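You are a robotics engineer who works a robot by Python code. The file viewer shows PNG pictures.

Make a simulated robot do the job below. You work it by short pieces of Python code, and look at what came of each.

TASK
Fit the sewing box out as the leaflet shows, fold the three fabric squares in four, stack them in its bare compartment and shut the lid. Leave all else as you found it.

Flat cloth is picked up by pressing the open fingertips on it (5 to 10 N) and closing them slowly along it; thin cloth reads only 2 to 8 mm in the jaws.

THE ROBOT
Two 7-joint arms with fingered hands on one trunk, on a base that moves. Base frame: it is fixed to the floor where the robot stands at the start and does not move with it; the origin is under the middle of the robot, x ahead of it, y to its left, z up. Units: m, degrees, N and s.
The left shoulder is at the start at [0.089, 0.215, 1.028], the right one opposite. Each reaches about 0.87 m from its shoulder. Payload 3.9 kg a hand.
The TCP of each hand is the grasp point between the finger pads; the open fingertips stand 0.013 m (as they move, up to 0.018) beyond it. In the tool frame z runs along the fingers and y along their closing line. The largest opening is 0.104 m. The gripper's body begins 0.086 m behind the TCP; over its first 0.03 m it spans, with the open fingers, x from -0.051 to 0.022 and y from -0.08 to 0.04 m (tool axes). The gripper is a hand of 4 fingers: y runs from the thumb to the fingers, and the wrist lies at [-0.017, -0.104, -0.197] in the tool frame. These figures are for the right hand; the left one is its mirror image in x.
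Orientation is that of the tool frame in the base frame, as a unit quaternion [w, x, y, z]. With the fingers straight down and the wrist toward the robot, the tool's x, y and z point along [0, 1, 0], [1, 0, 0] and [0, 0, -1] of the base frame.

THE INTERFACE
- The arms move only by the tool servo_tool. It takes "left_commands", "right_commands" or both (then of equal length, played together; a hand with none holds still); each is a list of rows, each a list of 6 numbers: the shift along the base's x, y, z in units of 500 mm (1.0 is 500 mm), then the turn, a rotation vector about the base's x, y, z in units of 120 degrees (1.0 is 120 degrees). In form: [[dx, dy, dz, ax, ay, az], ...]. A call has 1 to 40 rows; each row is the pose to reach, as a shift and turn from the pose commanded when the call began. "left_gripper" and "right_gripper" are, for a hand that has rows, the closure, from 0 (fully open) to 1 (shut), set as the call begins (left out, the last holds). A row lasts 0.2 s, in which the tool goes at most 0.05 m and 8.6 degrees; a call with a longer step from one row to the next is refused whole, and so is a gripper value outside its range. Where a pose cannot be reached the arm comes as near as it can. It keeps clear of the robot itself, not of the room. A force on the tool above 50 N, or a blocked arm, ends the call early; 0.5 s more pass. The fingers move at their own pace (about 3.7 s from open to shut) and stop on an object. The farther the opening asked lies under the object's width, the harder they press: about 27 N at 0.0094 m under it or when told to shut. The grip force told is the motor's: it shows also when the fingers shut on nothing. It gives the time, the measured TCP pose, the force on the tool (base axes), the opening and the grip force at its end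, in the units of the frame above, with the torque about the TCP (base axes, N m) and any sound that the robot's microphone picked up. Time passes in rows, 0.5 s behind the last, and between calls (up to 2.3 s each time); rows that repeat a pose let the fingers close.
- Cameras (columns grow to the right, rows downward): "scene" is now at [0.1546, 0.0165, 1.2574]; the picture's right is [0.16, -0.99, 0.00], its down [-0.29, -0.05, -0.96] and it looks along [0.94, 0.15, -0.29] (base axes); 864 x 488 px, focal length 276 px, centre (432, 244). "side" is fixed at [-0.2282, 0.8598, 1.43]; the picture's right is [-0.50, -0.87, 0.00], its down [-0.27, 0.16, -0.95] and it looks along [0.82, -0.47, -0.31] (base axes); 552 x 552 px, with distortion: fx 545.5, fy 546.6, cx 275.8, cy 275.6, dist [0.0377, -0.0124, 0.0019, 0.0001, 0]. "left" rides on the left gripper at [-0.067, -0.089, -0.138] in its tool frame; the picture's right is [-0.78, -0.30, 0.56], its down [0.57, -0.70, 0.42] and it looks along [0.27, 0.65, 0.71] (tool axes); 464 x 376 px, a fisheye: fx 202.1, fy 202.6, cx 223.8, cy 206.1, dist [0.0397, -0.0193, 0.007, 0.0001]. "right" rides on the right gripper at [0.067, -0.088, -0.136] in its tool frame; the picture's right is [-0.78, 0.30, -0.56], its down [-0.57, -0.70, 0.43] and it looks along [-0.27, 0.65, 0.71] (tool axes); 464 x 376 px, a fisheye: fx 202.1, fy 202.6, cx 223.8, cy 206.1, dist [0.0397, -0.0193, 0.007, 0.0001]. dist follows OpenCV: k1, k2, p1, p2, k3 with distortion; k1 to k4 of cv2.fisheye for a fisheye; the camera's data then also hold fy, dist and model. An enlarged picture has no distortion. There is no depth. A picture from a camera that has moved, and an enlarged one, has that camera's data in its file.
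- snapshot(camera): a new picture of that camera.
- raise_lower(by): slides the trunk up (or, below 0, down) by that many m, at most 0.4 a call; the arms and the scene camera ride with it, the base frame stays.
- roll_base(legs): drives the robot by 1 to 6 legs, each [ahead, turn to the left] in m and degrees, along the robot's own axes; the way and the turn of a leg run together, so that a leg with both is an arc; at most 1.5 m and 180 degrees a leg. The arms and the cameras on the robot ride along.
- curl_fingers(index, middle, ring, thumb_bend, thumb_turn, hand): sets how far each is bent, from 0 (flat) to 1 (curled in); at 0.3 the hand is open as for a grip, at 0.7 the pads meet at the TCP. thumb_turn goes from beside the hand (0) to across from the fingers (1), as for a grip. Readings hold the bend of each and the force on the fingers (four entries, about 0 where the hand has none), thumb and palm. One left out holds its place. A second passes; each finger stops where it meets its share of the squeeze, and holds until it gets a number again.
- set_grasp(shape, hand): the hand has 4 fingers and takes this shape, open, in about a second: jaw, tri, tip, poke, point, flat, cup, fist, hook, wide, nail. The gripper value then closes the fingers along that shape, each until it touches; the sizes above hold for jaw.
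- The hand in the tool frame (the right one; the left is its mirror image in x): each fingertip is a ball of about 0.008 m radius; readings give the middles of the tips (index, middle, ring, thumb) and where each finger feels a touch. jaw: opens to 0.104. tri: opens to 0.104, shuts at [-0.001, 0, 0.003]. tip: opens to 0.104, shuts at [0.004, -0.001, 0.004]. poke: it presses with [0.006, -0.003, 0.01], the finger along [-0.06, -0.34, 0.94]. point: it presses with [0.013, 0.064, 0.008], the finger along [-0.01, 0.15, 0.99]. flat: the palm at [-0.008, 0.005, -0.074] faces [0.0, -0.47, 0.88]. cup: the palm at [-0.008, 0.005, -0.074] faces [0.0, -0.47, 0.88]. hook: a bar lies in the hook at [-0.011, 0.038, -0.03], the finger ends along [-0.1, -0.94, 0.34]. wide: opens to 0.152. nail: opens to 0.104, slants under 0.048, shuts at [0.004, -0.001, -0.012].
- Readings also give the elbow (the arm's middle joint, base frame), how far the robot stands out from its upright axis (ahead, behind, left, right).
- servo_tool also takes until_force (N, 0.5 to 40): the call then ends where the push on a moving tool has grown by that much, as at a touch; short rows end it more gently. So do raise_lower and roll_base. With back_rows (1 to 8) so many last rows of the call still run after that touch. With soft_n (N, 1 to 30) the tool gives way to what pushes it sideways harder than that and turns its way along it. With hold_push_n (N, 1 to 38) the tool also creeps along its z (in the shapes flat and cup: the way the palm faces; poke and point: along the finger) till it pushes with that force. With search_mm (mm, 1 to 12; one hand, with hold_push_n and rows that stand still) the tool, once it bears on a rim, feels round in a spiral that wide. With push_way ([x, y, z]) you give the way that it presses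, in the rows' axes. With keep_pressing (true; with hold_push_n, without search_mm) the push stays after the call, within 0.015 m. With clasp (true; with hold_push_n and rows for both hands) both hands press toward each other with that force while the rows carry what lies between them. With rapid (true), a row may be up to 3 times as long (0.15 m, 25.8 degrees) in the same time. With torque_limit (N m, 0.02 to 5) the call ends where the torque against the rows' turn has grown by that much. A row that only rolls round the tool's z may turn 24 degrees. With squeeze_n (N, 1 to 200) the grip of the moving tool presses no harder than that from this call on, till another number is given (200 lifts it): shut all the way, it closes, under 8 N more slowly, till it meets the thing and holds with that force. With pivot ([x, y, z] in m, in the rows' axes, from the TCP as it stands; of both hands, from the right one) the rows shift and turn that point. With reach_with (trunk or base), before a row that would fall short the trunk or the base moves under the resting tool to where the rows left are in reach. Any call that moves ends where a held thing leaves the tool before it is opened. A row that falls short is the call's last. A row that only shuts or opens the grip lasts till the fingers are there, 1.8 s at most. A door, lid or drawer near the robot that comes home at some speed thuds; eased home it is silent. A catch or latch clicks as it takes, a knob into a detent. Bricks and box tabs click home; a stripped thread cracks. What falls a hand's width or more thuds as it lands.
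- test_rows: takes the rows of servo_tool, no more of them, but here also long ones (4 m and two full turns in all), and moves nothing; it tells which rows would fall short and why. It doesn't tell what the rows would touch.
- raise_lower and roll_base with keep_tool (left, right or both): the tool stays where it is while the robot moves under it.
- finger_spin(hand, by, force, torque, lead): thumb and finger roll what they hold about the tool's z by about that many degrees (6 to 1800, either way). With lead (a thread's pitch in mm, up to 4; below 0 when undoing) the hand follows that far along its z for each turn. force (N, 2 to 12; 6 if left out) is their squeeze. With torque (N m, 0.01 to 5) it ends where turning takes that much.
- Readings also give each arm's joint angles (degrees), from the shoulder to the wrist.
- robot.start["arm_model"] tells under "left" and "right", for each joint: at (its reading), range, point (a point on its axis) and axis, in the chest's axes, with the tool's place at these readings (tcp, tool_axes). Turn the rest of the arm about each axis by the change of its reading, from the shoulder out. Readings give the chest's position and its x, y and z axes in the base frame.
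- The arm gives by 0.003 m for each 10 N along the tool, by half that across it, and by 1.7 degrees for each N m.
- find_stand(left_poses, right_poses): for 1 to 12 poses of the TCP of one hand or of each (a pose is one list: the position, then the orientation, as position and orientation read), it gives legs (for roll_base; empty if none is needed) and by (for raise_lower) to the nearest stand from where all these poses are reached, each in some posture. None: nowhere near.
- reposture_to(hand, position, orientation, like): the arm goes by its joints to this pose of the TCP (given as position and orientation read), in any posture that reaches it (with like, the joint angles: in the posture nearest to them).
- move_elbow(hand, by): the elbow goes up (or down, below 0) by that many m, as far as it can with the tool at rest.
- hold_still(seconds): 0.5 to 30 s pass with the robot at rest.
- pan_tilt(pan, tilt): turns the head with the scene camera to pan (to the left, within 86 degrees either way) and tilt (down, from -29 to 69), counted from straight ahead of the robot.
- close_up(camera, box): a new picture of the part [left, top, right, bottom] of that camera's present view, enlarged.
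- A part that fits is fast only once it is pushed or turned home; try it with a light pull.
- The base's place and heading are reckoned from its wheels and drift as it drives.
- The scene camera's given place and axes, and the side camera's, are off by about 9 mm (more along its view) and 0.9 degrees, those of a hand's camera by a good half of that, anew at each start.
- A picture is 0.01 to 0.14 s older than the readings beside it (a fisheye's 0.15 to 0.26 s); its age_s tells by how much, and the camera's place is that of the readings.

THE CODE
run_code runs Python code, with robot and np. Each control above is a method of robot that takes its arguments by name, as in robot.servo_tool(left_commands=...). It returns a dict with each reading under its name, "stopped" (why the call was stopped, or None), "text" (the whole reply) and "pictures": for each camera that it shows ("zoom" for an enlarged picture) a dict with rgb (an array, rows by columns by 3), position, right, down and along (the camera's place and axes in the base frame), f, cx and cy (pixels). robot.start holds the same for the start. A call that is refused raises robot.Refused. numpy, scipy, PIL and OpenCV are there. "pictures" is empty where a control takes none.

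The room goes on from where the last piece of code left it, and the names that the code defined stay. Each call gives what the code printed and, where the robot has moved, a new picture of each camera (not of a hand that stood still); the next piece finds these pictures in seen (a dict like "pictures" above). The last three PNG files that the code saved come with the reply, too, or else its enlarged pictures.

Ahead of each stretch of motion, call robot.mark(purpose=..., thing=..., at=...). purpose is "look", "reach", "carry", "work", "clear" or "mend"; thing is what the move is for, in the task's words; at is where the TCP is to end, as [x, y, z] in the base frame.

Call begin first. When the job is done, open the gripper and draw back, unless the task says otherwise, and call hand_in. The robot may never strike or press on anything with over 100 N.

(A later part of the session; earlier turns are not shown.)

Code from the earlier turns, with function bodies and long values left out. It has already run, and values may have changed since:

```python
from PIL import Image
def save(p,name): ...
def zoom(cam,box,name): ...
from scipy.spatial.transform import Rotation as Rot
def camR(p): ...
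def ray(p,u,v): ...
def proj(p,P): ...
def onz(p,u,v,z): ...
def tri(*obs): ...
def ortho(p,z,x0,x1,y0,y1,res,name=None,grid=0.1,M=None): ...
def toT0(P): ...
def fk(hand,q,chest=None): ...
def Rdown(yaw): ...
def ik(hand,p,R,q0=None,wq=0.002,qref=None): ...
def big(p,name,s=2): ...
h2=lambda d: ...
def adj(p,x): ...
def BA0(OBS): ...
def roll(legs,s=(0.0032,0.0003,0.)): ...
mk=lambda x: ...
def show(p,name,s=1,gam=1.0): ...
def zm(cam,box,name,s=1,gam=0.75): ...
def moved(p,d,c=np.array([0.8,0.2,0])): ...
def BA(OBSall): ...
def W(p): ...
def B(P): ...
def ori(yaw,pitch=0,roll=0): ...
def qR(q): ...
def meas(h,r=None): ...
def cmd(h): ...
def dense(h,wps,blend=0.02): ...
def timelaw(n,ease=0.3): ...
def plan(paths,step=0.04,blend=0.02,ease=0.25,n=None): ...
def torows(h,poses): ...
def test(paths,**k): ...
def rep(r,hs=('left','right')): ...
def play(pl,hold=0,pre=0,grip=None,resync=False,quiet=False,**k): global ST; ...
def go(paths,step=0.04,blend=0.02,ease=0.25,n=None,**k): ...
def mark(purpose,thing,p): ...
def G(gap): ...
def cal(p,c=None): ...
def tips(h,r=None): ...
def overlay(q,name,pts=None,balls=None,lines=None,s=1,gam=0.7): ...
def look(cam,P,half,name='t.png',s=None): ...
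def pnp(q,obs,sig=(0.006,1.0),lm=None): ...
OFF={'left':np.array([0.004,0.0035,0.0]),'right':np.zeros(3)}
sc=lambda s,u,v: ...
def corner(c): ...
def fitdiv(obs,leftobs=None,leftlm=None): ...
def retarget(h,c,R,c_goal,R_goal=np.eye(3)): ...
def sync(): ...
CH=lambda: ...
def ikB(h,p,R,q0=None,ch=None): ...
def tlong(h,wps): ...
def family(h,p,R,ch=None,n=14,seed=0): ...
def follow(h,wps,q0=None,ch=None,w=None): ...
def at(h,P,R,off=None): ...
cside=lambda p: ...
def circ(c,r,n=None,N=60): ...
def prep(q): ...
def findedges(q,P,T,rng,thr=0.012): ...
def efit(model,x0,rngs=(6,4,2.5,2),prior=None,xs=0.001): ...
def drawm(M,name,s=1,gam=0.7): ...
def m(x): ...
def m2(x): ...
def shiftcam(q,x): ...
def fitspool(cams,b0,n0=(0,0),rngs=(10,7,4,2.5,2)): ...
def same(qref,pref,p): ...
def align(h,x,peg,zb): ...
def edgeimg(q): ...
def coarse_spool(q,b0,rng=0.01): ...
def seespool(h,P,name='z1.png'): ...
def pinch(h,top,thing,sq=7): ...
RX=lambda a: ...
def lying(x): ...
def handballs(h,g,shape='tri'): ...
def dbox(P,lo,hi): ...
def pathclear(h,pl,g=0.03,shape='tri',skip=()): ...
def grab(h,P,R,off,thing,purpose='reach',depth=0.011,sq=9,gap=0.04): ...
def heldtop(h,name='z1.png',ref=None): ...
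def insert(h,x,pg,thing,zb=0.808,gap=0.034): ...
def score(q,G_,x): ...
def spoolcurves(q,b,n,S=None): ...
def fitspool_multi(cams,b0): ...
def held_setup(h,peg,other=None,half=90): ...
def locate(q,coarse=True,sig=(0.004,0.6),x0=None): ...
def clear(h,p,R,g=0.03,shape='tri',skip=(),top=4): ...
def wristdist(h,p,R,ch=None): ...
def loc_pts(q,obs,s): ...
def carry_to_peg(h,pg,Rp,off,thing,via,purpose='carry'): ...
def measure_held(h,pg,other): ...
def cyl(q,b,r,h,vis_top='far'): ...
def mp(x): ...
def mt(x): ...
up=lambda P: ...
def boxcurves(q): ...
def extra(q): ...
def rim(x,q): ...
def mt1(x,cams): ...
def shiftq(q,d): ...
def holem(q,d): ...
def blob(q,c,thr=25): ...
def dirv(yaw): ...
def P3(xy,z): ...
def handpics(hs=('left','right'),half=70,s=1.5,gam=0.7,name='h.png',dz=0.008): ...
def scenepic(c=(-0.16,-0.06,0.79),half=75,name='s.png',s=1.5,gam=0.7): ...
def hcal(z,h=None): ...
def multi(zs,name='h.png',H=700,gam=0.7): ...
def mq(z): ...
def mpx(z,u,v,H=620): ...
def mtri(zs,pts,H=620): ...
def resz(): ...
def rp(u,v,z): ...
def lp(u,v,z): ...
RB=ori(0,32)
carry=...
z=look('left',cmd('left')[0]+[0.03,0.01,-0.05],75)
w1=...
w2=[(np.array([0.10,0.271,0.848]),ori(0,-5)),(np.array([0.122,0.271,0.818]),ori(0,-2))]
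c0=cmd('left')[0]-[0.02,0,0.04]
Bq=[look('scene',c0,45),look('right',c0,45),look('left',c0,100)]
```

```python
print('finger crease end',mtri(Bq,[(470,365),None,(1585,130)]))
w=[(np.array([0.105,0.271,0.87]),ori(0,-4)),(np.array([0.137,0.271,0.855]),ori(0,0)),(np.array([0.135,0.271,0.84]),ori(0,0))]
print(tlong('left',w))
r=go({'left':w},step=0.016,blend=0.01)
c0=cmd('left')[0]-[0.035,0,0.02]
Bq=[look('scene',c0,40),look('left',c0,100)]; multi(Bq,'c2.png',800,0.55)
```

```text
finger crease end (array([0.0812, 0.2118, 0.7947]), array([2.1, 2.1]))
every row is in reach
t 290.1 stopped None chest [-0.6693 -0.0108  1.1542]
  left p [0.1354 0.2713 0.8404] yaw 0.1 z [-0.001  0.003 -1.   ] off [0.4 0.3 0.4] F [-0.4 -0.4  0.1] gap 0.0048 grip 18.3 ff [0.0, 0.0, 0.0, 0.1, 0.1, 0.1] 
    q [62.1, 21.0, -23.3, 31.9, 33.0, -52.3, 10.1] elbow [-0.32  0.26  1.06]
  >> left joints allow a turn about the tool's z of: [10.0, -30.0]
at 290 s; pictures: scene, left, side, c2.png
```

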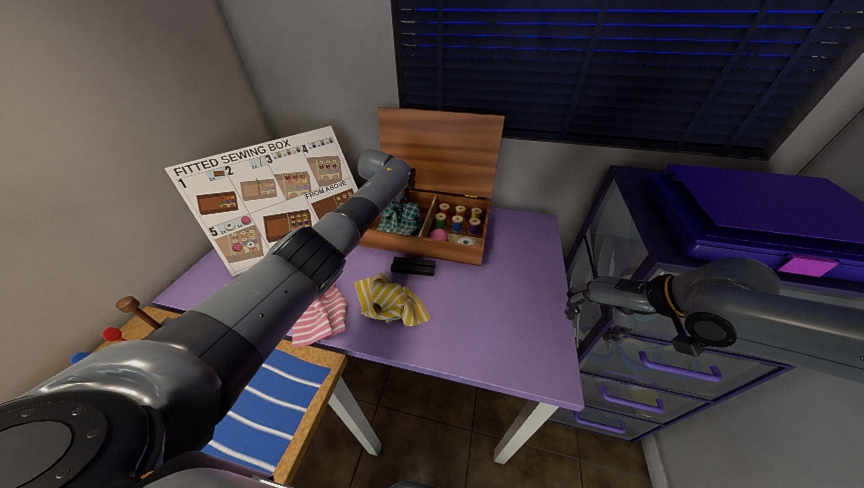

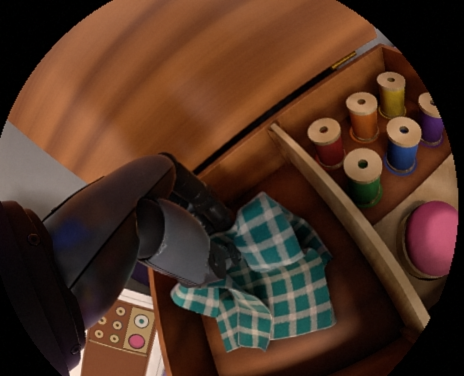

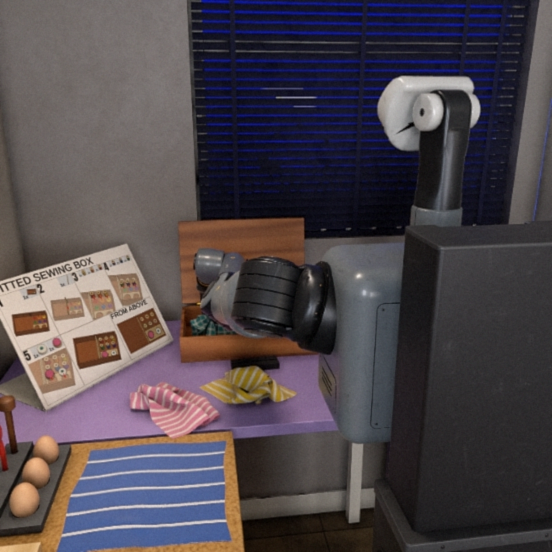

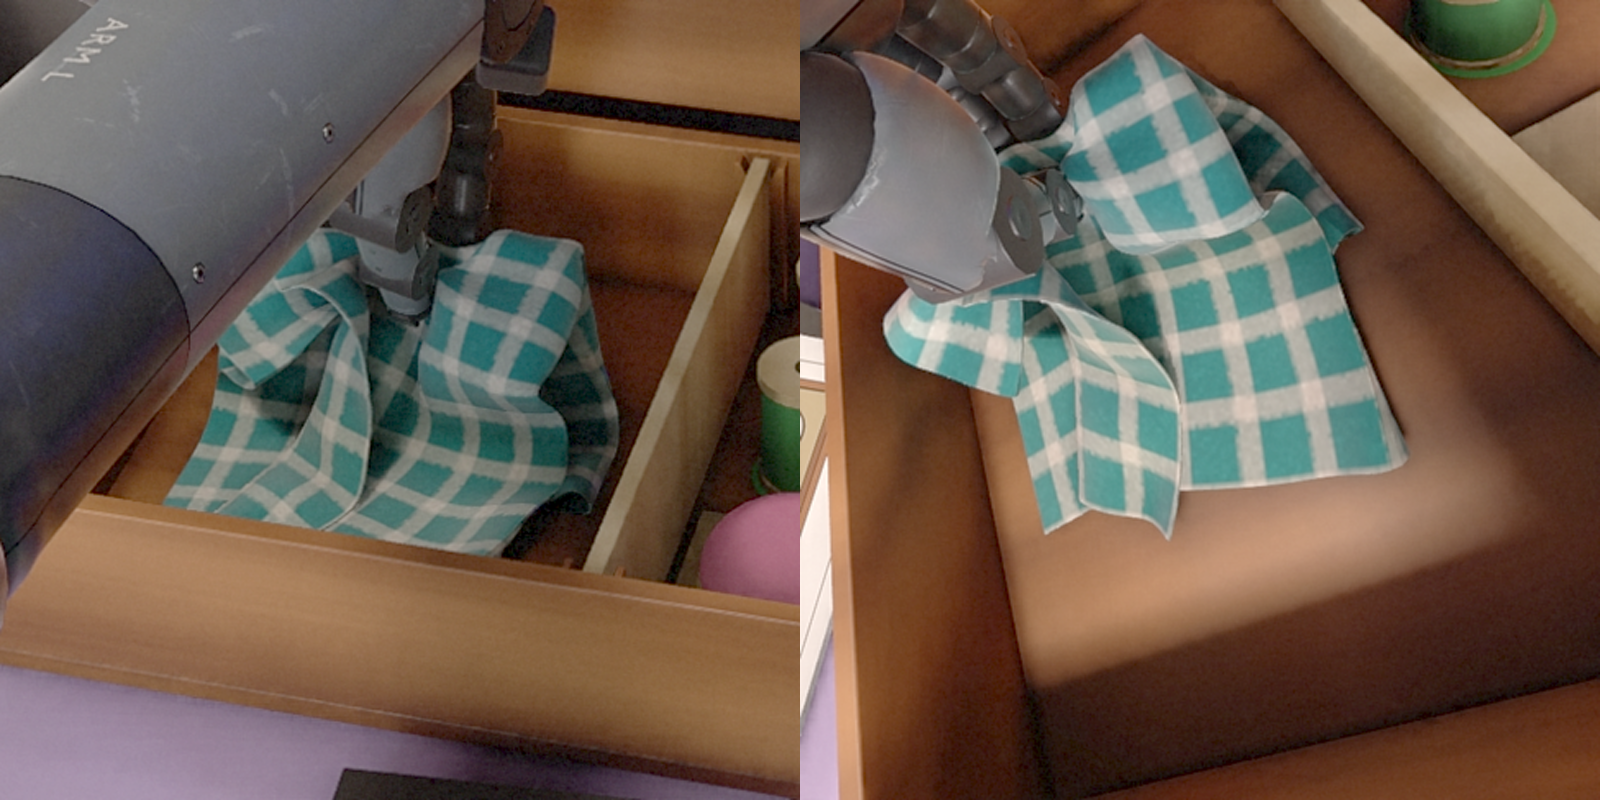

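```python
print('bottom crease end',mtri(Bq,[(588,512),(1362,230)],800))
print('top crease end',mtri(Bq,[(500,552),(1407,465)],800))
q=mq(Bq[1])
for n,uv in (('inner corner',(1044,533)),('hem corner',(1171,540)),('fold',(1083,510)),('tc',(1407,465)),('bc',(1362,230))): print(n,onz(q,*mpx(Bq[1],*uv,800),0.79),onz(q,*mpx(Bq[1],*uv,800),0.805))
print('floor corner',onz(q,*mpx(Bq[1],1030,690,800),0.7853))
```

```text
bottom crease end (array([0.0926, 0.2066, 0.7927]), array([2.1, 2.1]))
top crease end (array([0.0451, 0.2244, 0.8129]), array([2.3, 2.3]))
inner corner [0.0582 0.3377 0.79  ] [0.0577 0.3271 0.805 ]
hem corner [0.0459 0.2962 0.79  ] [0.0464 0.289  0.805 ]
fold [0.0597 0.3214 0.79  ] [0.0591 0.3122 0.805 ]
tc [0.0434 0.2293 0.79  ] [0.0441 0.2276 0.805 ]
bc [0.094  0.2046 0.79  ] [0.0906 0.2049 0.805 ]
floor corner [0.0259 0.3585 0.7853]
at 290 s; pictures: none, as the robot has not moved
```

```python
w=[(np.array([0.134,0.271,0.825]),ori(0,0)),(np.array([0.131,0.271,0.808]),ori(0,0))]
print(tlong('left',w))
r=go({'left':w},step=0.009,blend=0.01,until_force=3)
c0=cmd('left')[0]-[0.035,0,0.01]
Bq=[look('scene',c0,40),look('left',c0,110)]; multi(Bq,'c2.png',800,0.55)
```

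```text
every row is in reach
t 292.1 stopped None chest [-0.6698 -0.0109  1.1542]
  left p [0.1313 0.2715 0.8085] yaw 0.1 z [-0.001  0.003 -1.   ] off [0.3 0.5 0.5] F [-0.4 -0.4  1.2] gap 0.0048 grip 17.9 ff [0.1, 0.0, 0.0, 0.0, 0.0, 0.0] 
    q [62.4, 19.0, -24.4, 25.8, 34.2, -47.1, 8.6] elbow [-0.32  0.24  1.06]
  >> left joints allow a turn about the tool's z of: [0.0, -30.0]
at 292 s; pictures: scene, left, side, c2.png
```

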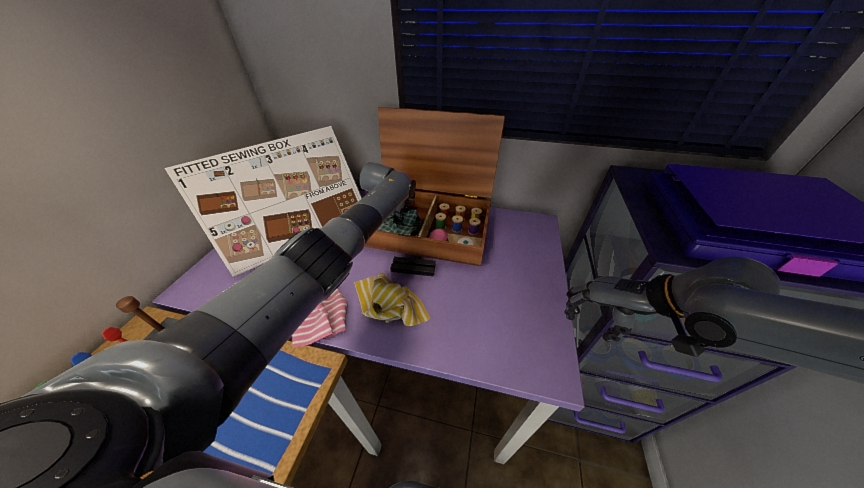

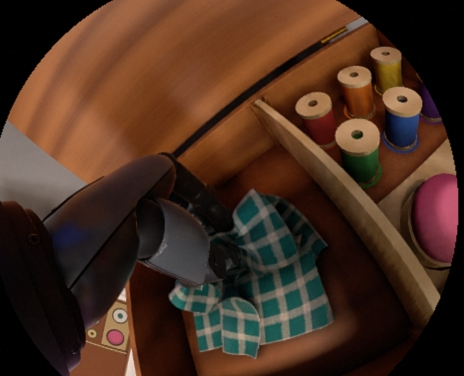

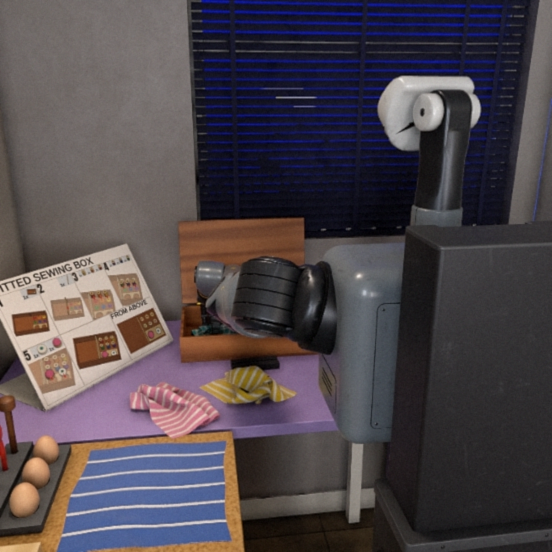

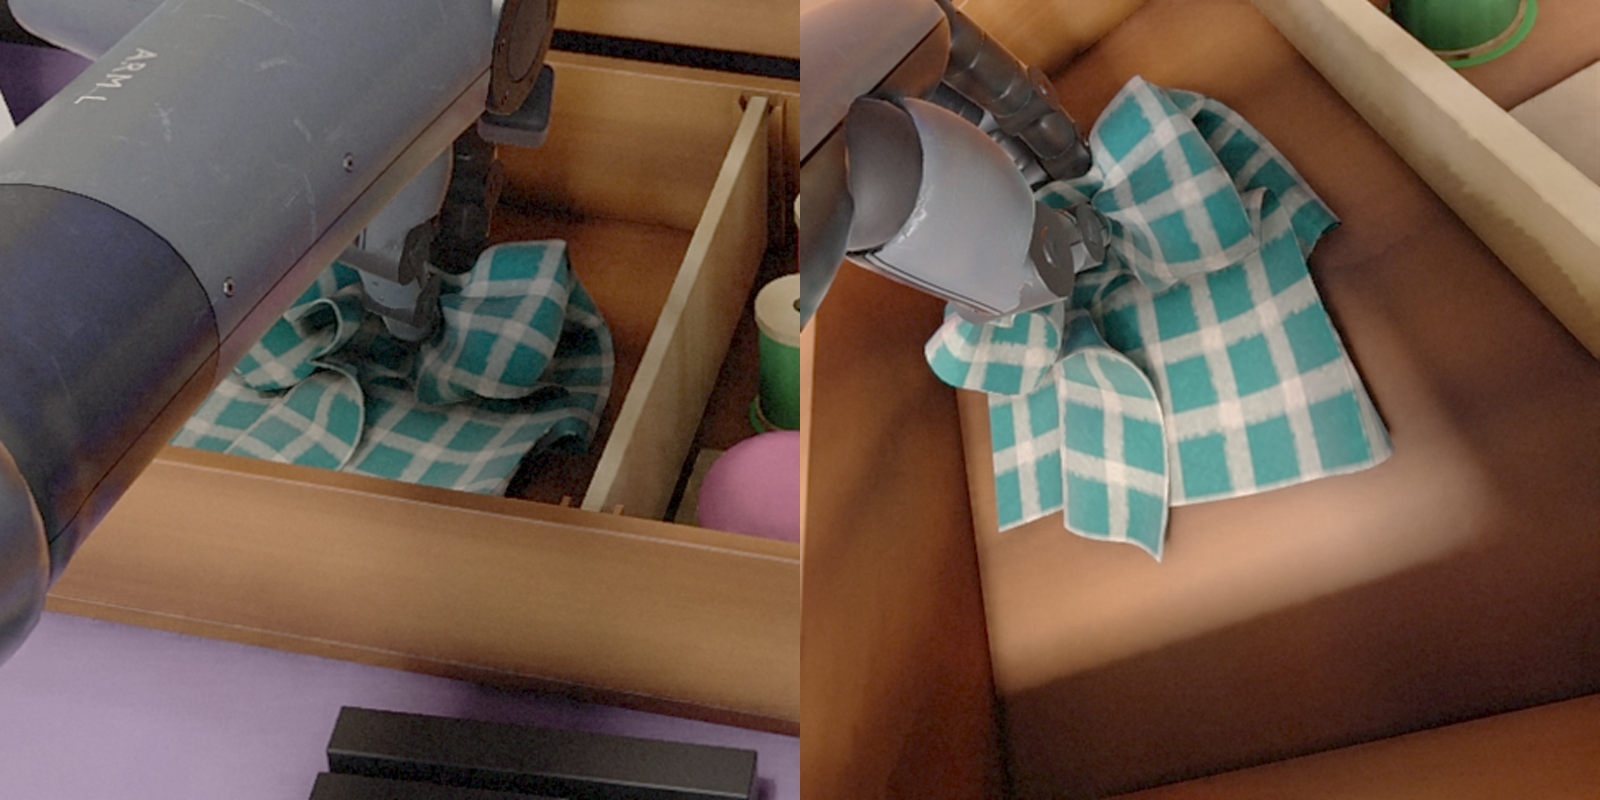

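```python
R0_=ori(0,0)
def Q(u,z,v=0.271,R=None): return (np.array([u,v,z]),R0_ if R is None else R)
w=[Q(0.118,0.87),Q(0.08,0.95),Q(0.02,0.978),Q(-0.04,0.97),Q(-0.045,0.93),Q(0.0,0.897),Q(0.05,0.88),Q(0.07,0.873)]
mark('mend','green fabric square',[0.128,0.271,0.812])
r=go({'left':w},step=0.03,blend=0.02)
c0=cmd('left')[0]-[0.035,0,0.01]
Bq=[look('scene',c0,45),look('right',c0,45),look('left',c0,110)]; multi(Bq,'c2.png',620,0.6)
```

```text
t 296.2 stopped None chest [-0.6692 -0.0107  1.1537]
  left p [0.0704 0.272  0.8734] yaw 0.1 z [-0.002  0.001 -1.   ] off [0.4 1.  0.4] F [-0.4 -0.3 -0.1] gap 0.0048 grip 18.3 ff [0.0, 0.1, 0.0, 0.0, 0.1, 0.0] 
    q [43.3, 27.9, -17.6, 70.6, 26.9, -70.0, 18.3] elbow [-0.37  0.31  0.99]
  >> left joints allow a turn about the tool's z of: [50.0, -80.0]
at 297 s; pictures: scene, left, side, c2.png
```

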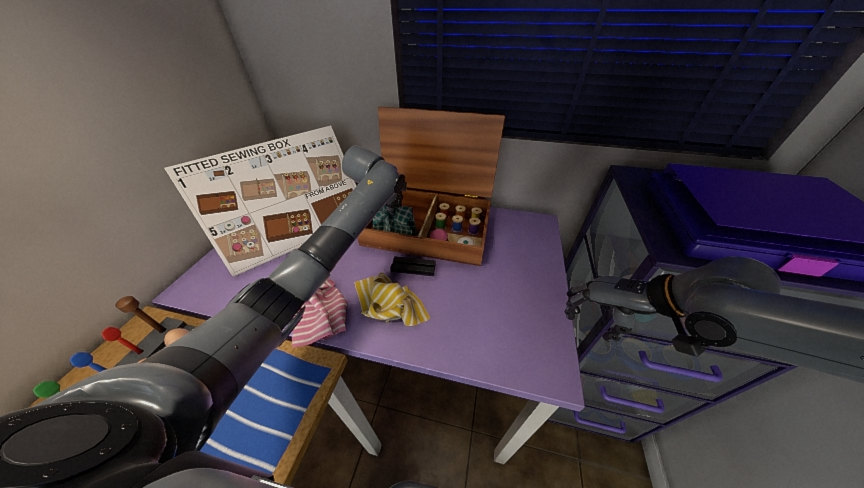

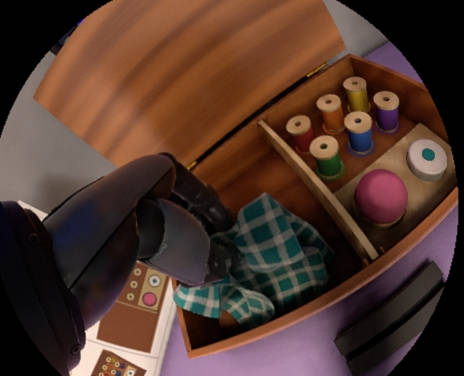

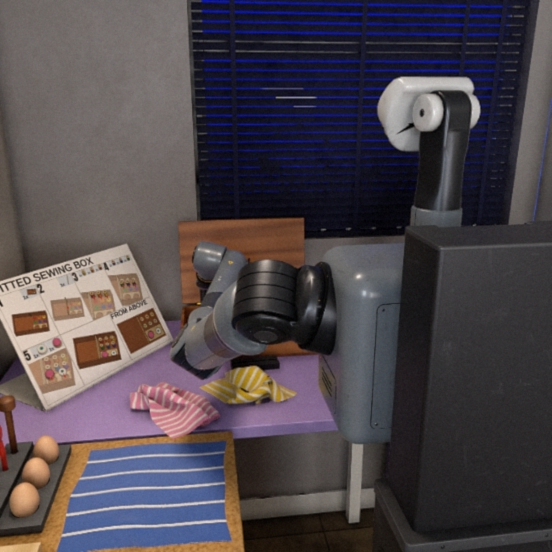

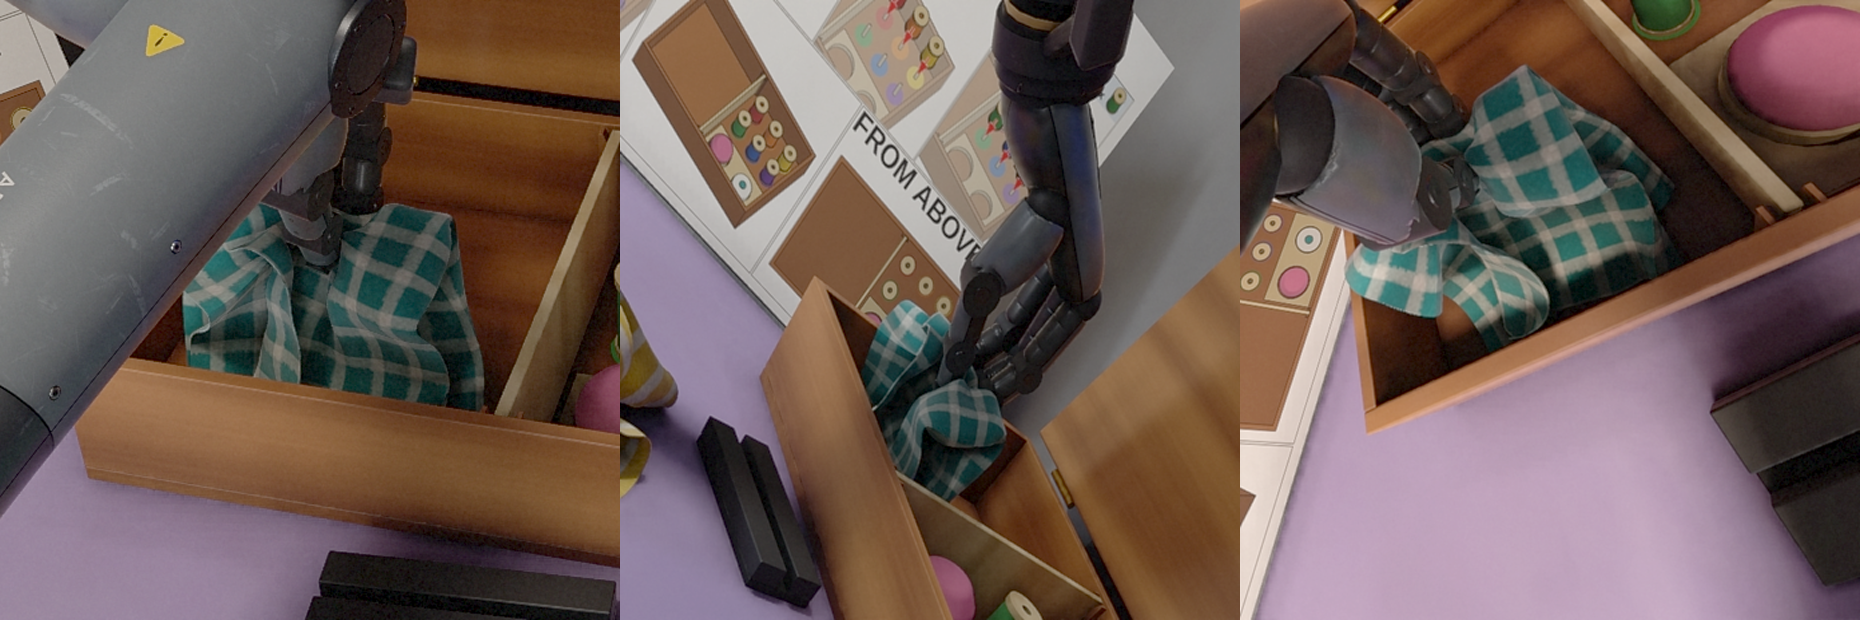

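```python
q=mq(Bq[2]); print('bottom crease end',onz(q,*mpx(Bq[2],1675,190),0.792))
w=[Q(0.11,0.862),Q(0.143,0.838,R=ori(0,4)),Q(0.153,0.815,R=ori(0,9))]
print(tlong('left',w))
mark('carry','green fabric square',w[-1][0])
r=go({'left':w},step=0.014,blend=0.012)
c0=cmd('left')[0]-[0.04,0,0.01]
Bq=[look('scene',c0,40),look('left',c0,110)]; multi(Bq,'c2.png',800,0.55)
```

```text
bottom crease end [0.0397 0.2008 0.792 ]
every row is in reach
t 299.2 stopped None chest [-0.6693 -0.0109  1.1537]
  left p [0.1534 0.2714 0.8147] yaw -0.1 z [ 0.16   0.005 -0.987] off [ 0.4  0.4 -0.3] F [-0.4 -0.5  0.1] gap 0.0048 grip 17.7 ff [0.1, 0.0, 0.0, 0.1, 0.0, 0.0] 
    q [58.0, 19.7, -23.5, 31.7, 29.0, -38.9, 12.1] elbow [-0.33  0.25  1.04]
  >> left joints allow a turn about the tool's z of: [10.0, -30.0]
at 299 s; pictures: scene, left, side, c2.png
```

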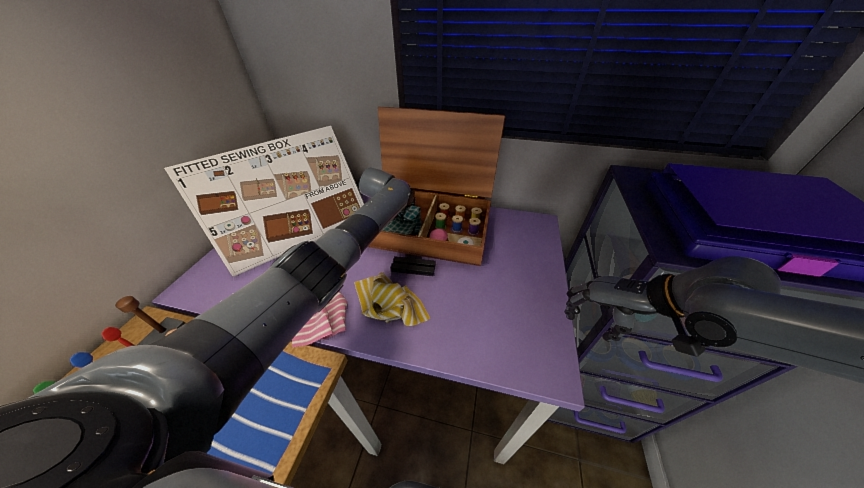

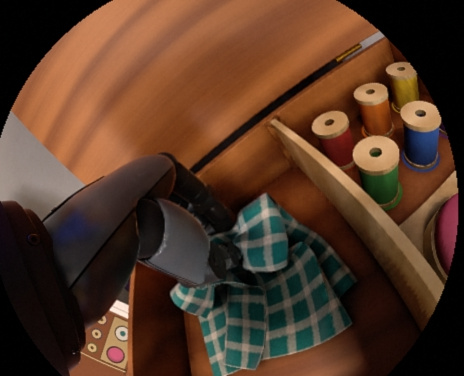

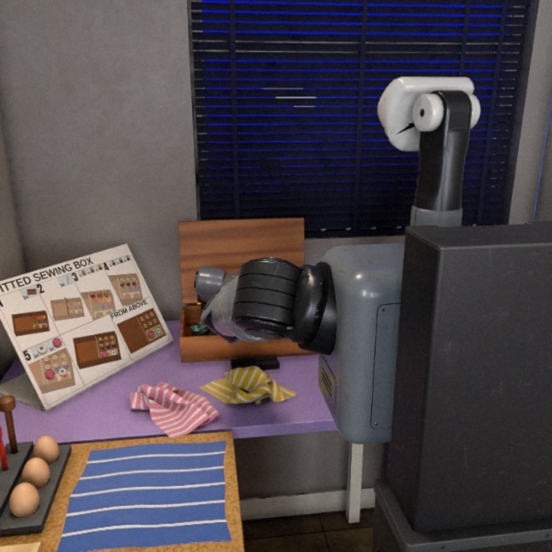

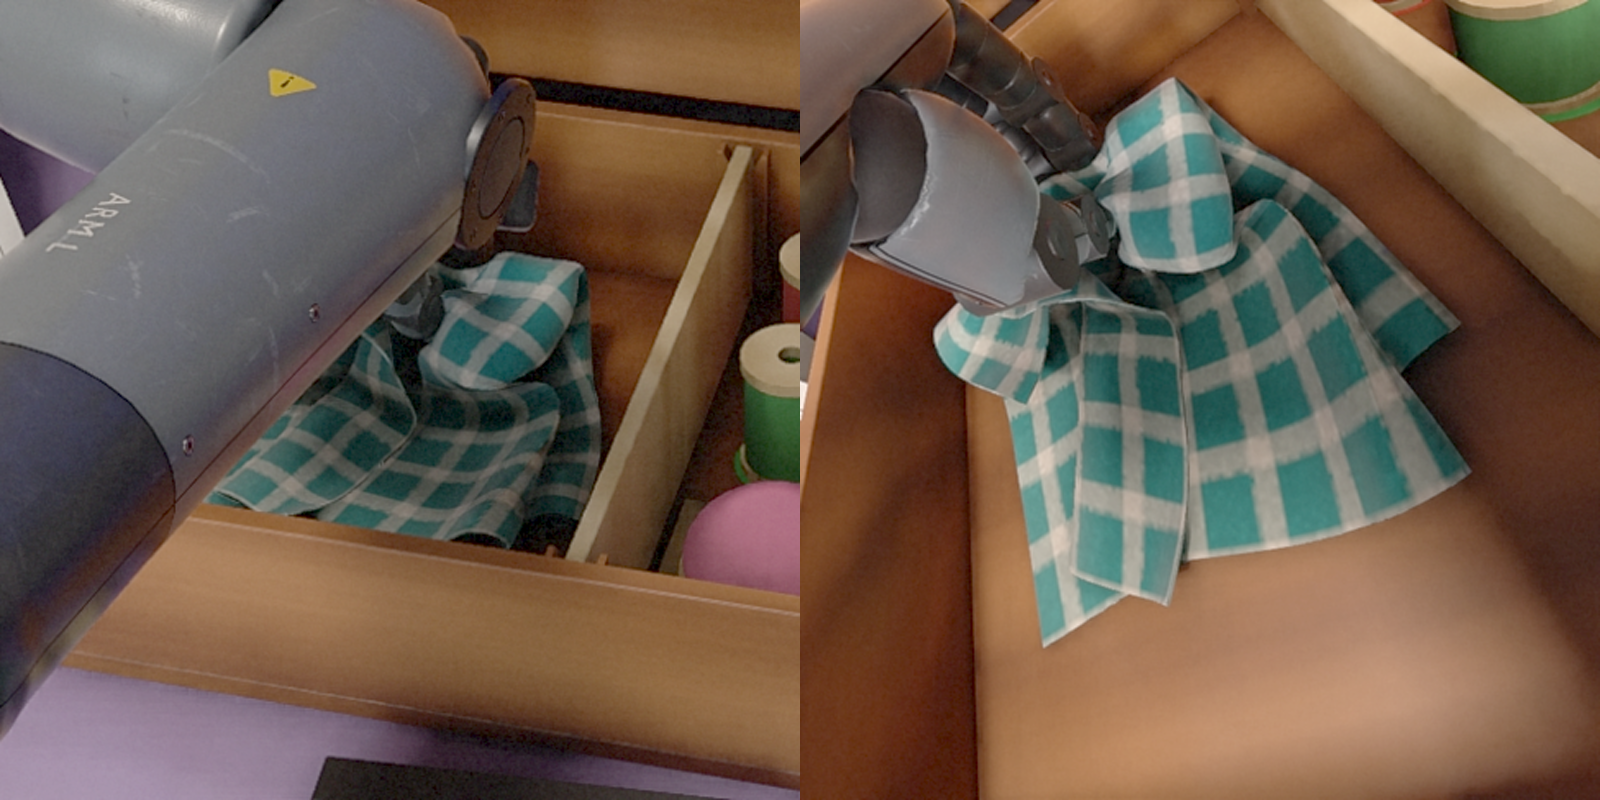

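```python
p,RL=cmd('left')
mark('clear','green fabric square',[0.08,0.30,0.94])
ds=[0,0.001,0.002,0.004,0.008,0.016]
r=play({'left':[(p+[0,0,d],RL) for d in ds]},grip={'left':G(0.036)},quiet=True)
r=go({'left':[(p+[0.004,0,0.05],RL),(np.array([0.12,0.29,0.91]),ori(-8,12)),(np.array([0.075,0.31,0.935]),ori(-20,15))]},step=0.025)
c0=np.array([0.12,0.272,0.80])
Bq=[look('scene',c0,40),look('left',c0,90)]; multi(Bq,'c2.png',800,0.55)
```

```text
t 304.1 stopped None chest [-0.6692 -0.0107  1.1537]
  left p [0.0749 0.3101 0.9348] yaw -19.9 z [ 0.243 -0.088 -0.966] off [-0.1  0.1 -0.2] F [-0.2 -0.6  0. ] gap 0.0365 grip 0.1 ff [0.1, 0.0, 0.1, 0.0, 0.0, 0.1] 
    q [38.6, 38.1, -10.3, 78.6, 50.6, -59.7, -8.4] elbow [-0.4   0.37  1.  ]
  >> left joints allow a turn about the tool's z of: [50.0, -130.0]
at 304 s; pictures: scene, left, side, c2.png
```

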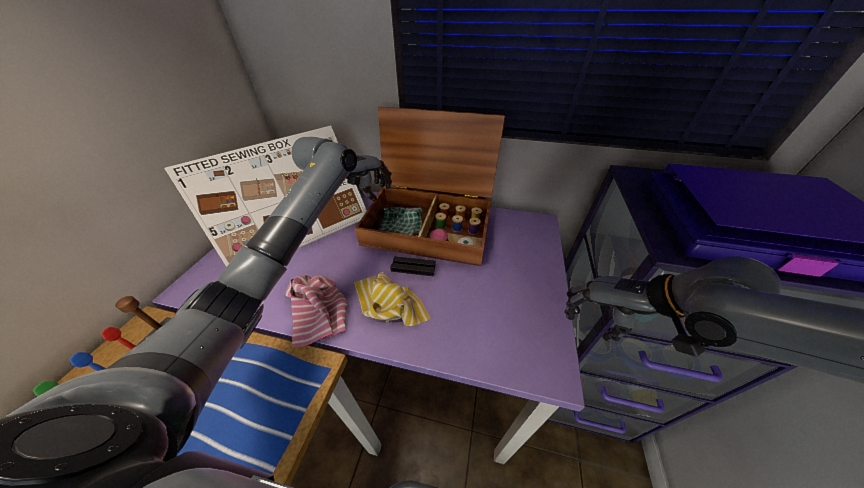

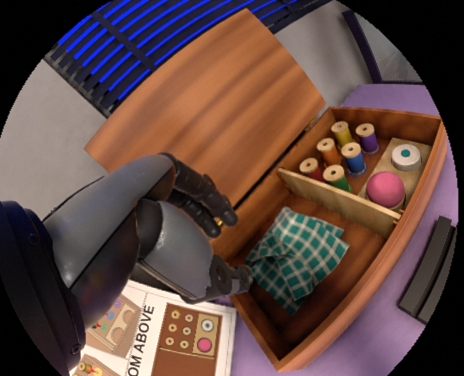

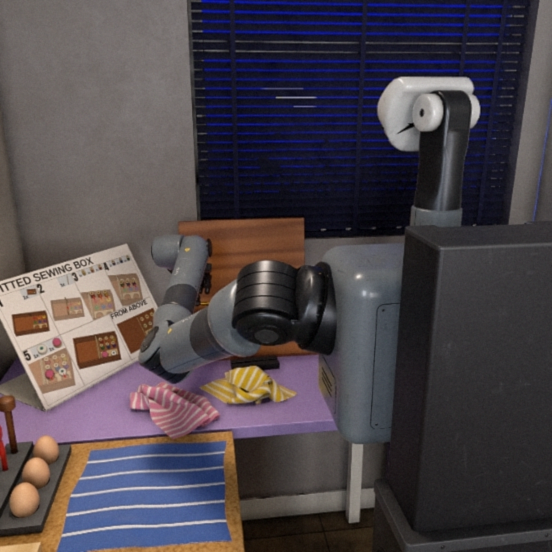

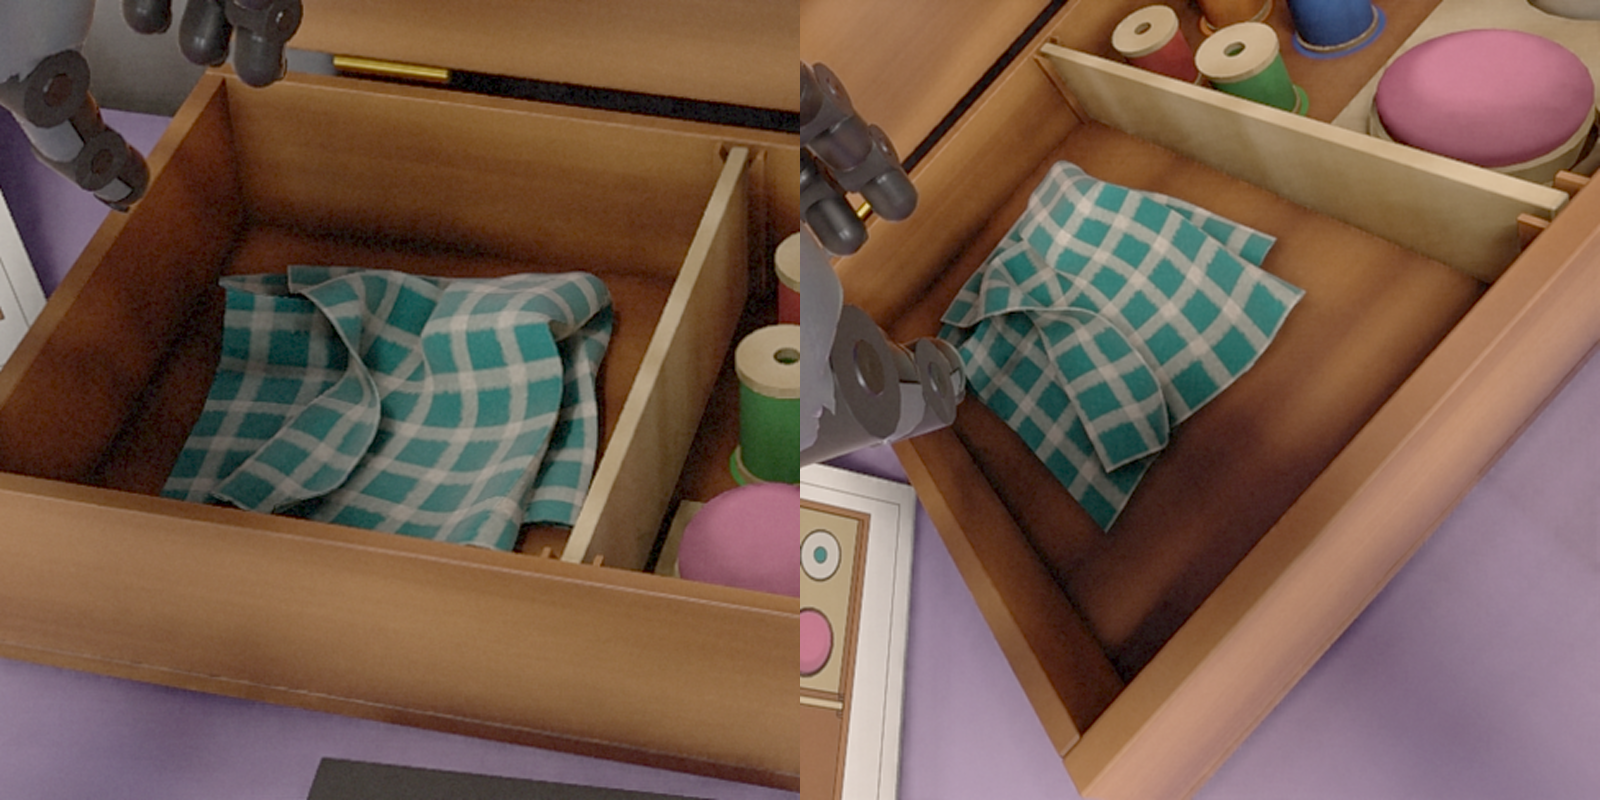

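```python
Bq=[look('scene',c0,30),look('left',c0,60)]; multi(Bq,'c2.png',900,0.55)
a=ortho(mq(Bq[0]),0.797,0.0,0.23,0.17,0.38,0.0003,None,grid=0.05); b=ortho(mq(Bq[1]),0.797,0.0,0.23,0.17,0.38,0.0003,None,grid=0.05)
Image.fromarray((255*(np.hstack([a,b])/255.)**0.6).astype(np.uint8)).save('g.png')
```

```text
at 304 s; pictures: c2.png, g.png
```

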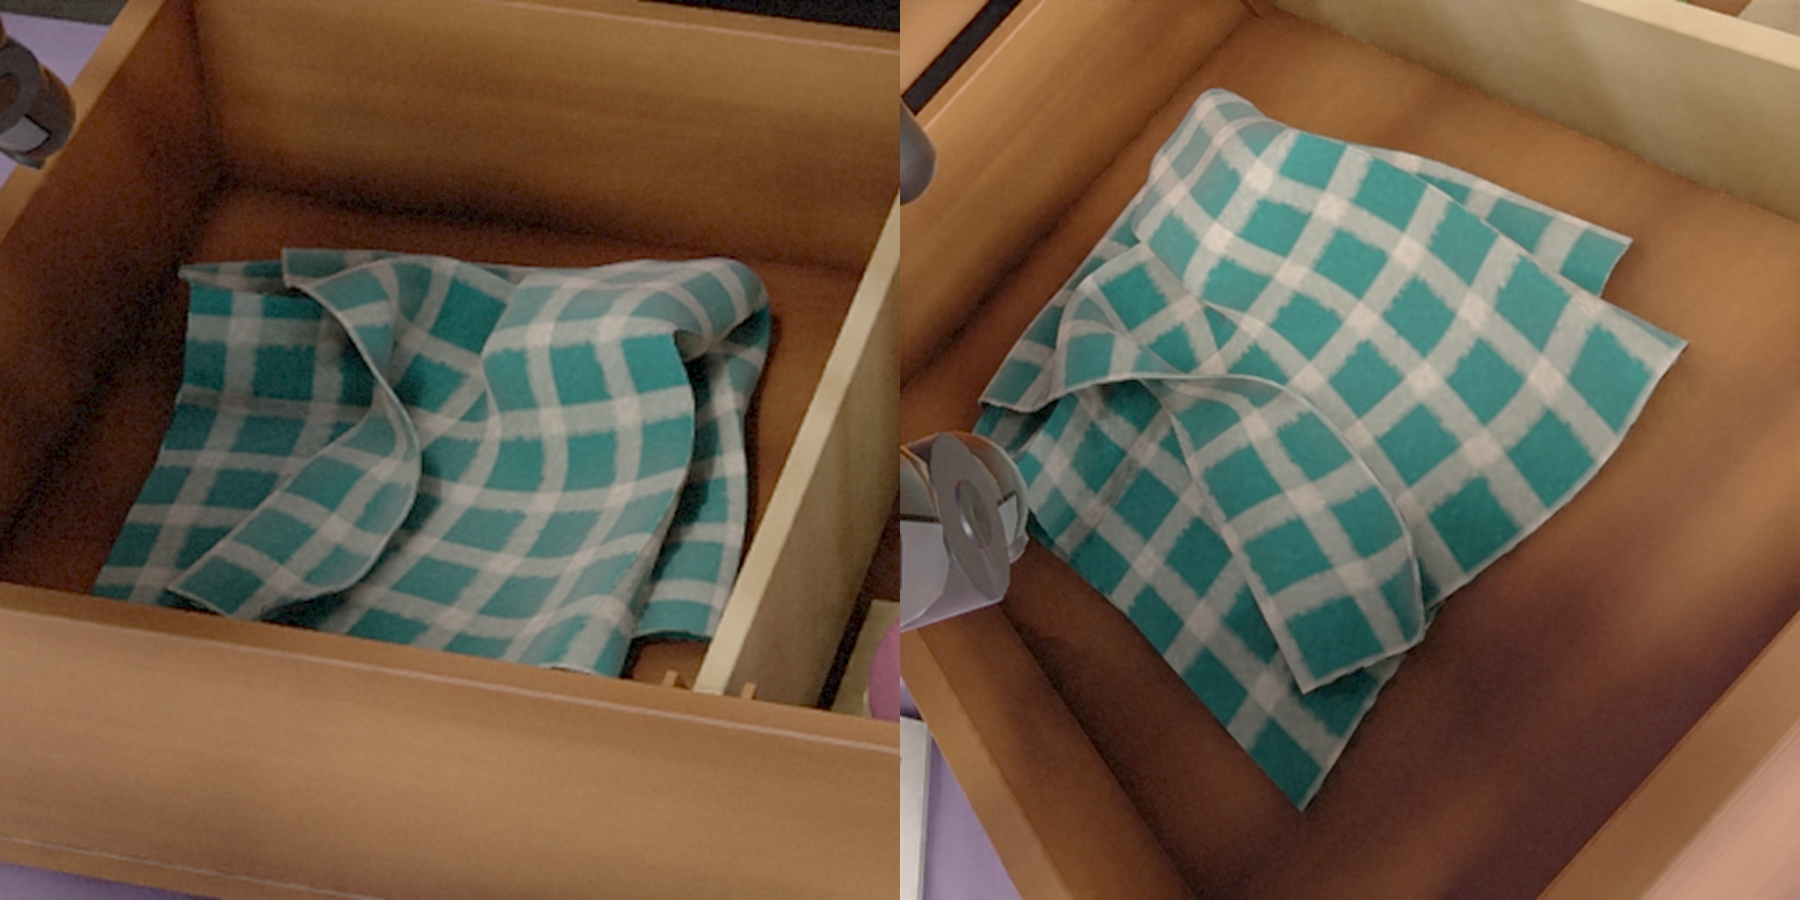

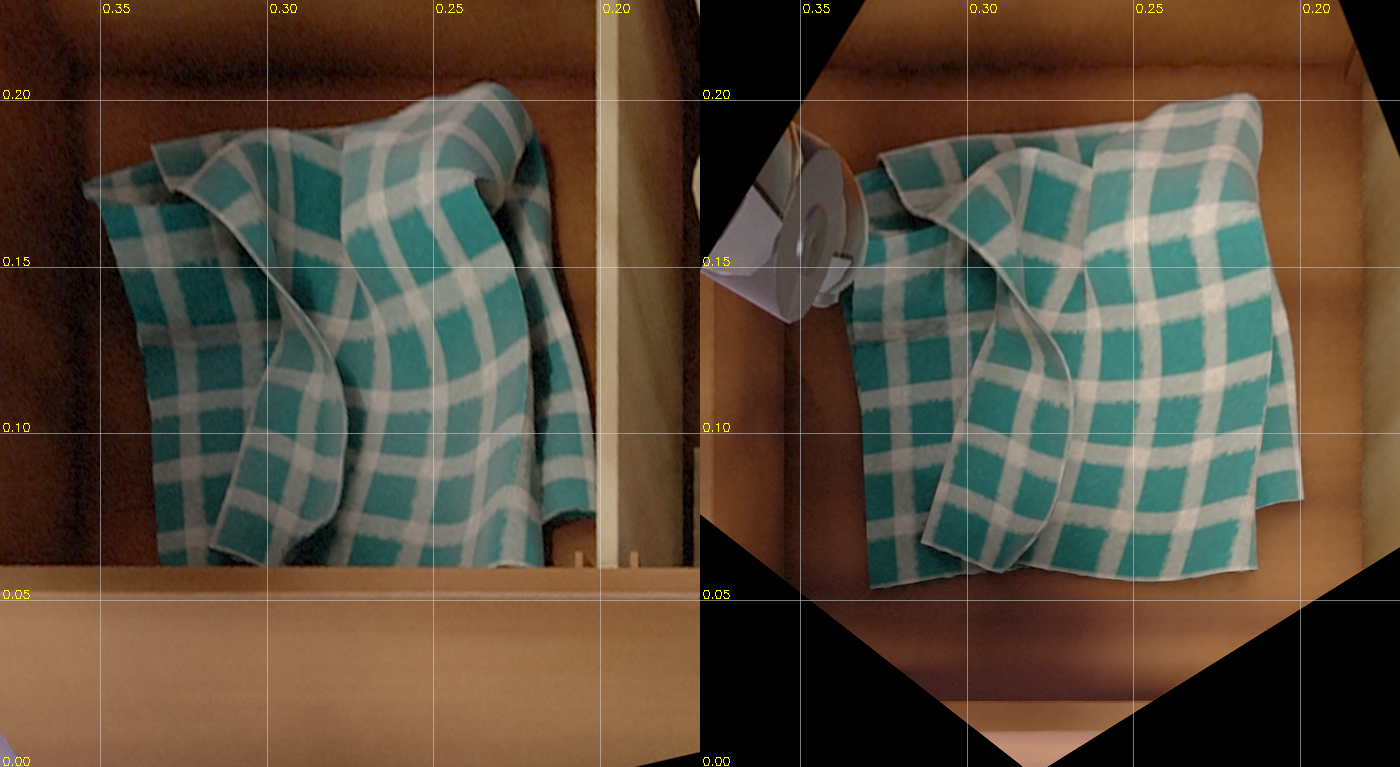

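```python
RL=Rot.from_rotvec([np.radians(14),0,0]).as_matrix()@ori(-18,17)
print(RL[:,2])
g=0.066; th=np.array([-0.0005,-g/2-0.008,0.003])
def tp(u,v,z): return (np.array([u,v,z])-RL@th-OFF['left'],RL)
w=[tp(0.085,0.257,0.86),tp(0.085,0.257,0.801),tp(0.085,0.272,0.801),tp(0.085,0.285,0.809),tp(0.085,0.30,0.816),tp(0.085,0.318,0.814),tp(0.085,0.333,0.804)]
for p,R in w: print((p).round(3),clear('left',p+OFF['left'],R,g,'jaw'))
F=np.array([[-0.010,g/2+.008,0.0035],[0.011,g/2+.008,0.004],[0.032,g/2+.008,0]])
print(w[1][0]+OFF['left']+F@RL.T); print(tlong('left',w))
```

```text
[ 0.2781  0.1437 -0.9498]
[0.119 0.238 0.874] {'div': (38, 13), 'lid': (53, 20), 'front': (55, 2), 'back': (55, 19)}
[0.119 0.238 0.815] {'floor': (6, 0), 'table': (13, 0), 'div': (15, 15), 'back': (32, 21)}
[0.119 0.253 0.815] {'floor': (6, 0), 'table': (13, 0), 'div': (30, 15), 'back': (32, 21)}
[0.119 0.266 0.823] {'floor': (14, 0), 'table': (21, 0), 'back': (34, 20), 'front': (38, 2)}
[0.119 0.281 0.83 ] {'floor': (21, 0), 'table': (28, 0), 'back': (35, 20), 'front': (38, 2)}
[0.119 0.299 0.828] {'floor': (19, 0), 'table': (26, 0), 'lwall': (30, 2), 'back': (35, 20)}
[0.119 0.314 0.818] {'floor': (9, 0), 'lwall': (15, 2), 'table': (16, 0), 'back': (32, 21)}
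[[0.1568 0.219  0.8157]
 [0.1634 0.2384 0.8201]
 [0.1688 0.2572 0.8287]]
every row is in reach
at 304 s; pictures: scene, side
```

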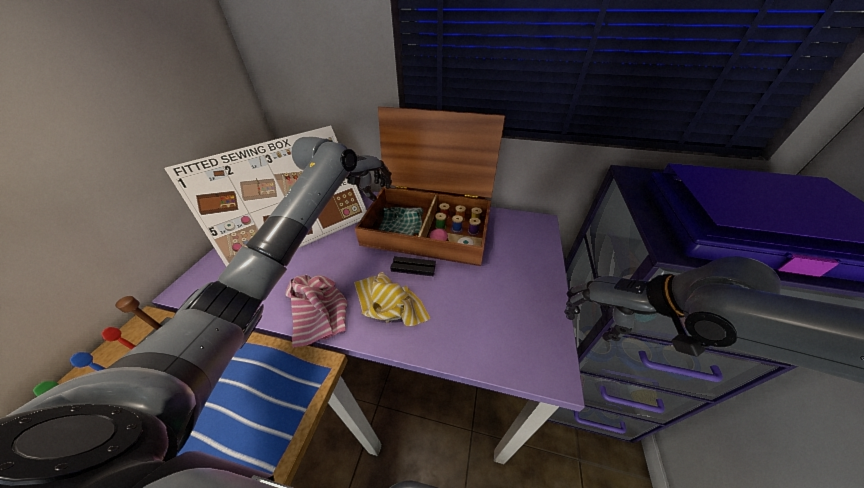

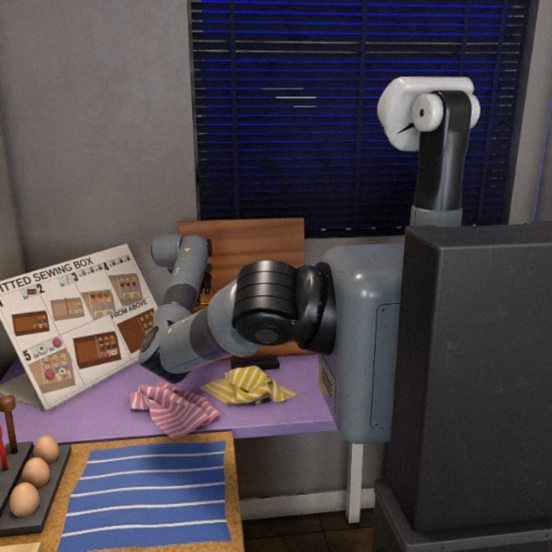

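```python
RL=Rot.from_rotvec([np.radians(14),0,0]).as_matrix()@ori(-18,26)
w=[tp(0.088,0.256,0.85),tp(0.088,0.256,0.801),tp(0.088,0.272,0.801),tp(0.088,0.285,0.808),tp(0.088,0.30,0.814),tp(0.088,0.318,0.813),tp(0.088,0.334,0.804)]
print(clear('left',w[1][0]+OFF['left'],RL,g,'jaw'),clear('left',w[-1][0]+OFF['left'],RL,g,'jaw'))
mark('mend','green fabric square',w[-1][0])
r=go({'left':[w[0],tp(0.088,0.256,0.806)]},step=0.022,grip={'left':G(g)},quiet=True)
print(tips('left')[3]+OFF['left'])
Bq=[look('scene',[0.09,0.27,0.80],25),look('left',[0.09,0.27,0.80],70)]; multi(Bq,'c1.png',800,0.55)
r=go({'left':[w[1],w[2],w[3]]},step=0.007,blend=0.004)
Bq=[look('scene',[0.09,0.28,0.80],25),look('left',[0.09,0.28,0.80],70)]; multi(Bq,'c2.png',800,0.55)
```

```text
{'floor': (6, 0), 'table': (13, 0), 'div': (19, 14), 'front': (34, 3)} {'floor': (9, 0), 'lwall': (11, 2), 'table': (16, 0), 'front': (35, 3)}
[0.0877 0.2577 0.8048]
t 307.9 stopped None chest [-0.6694 -0.0107  1.1537]
  left p [0.1187 0.2665 0.8275] yaw -23.8 z [ 0.419  0.083 -0.904] off [-0.3  0.7 -0.5] F [-0.3 -0.7  0.4] gap 0.0645 grip 0.1 ff [0.0, 0.0, 0.0, 0.0, 0.0, 0.0] 
    q [37.2, 27.5, -21.2, 65.3, 30.5, -34.0, -7.4] elbow [-0.4   0.32  0.97]
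  >> left joints allow a turn about the tool's z of: [50.0, -100.0]
at 308 s; pictures: scene, left, side, c1.png, c2.png
```

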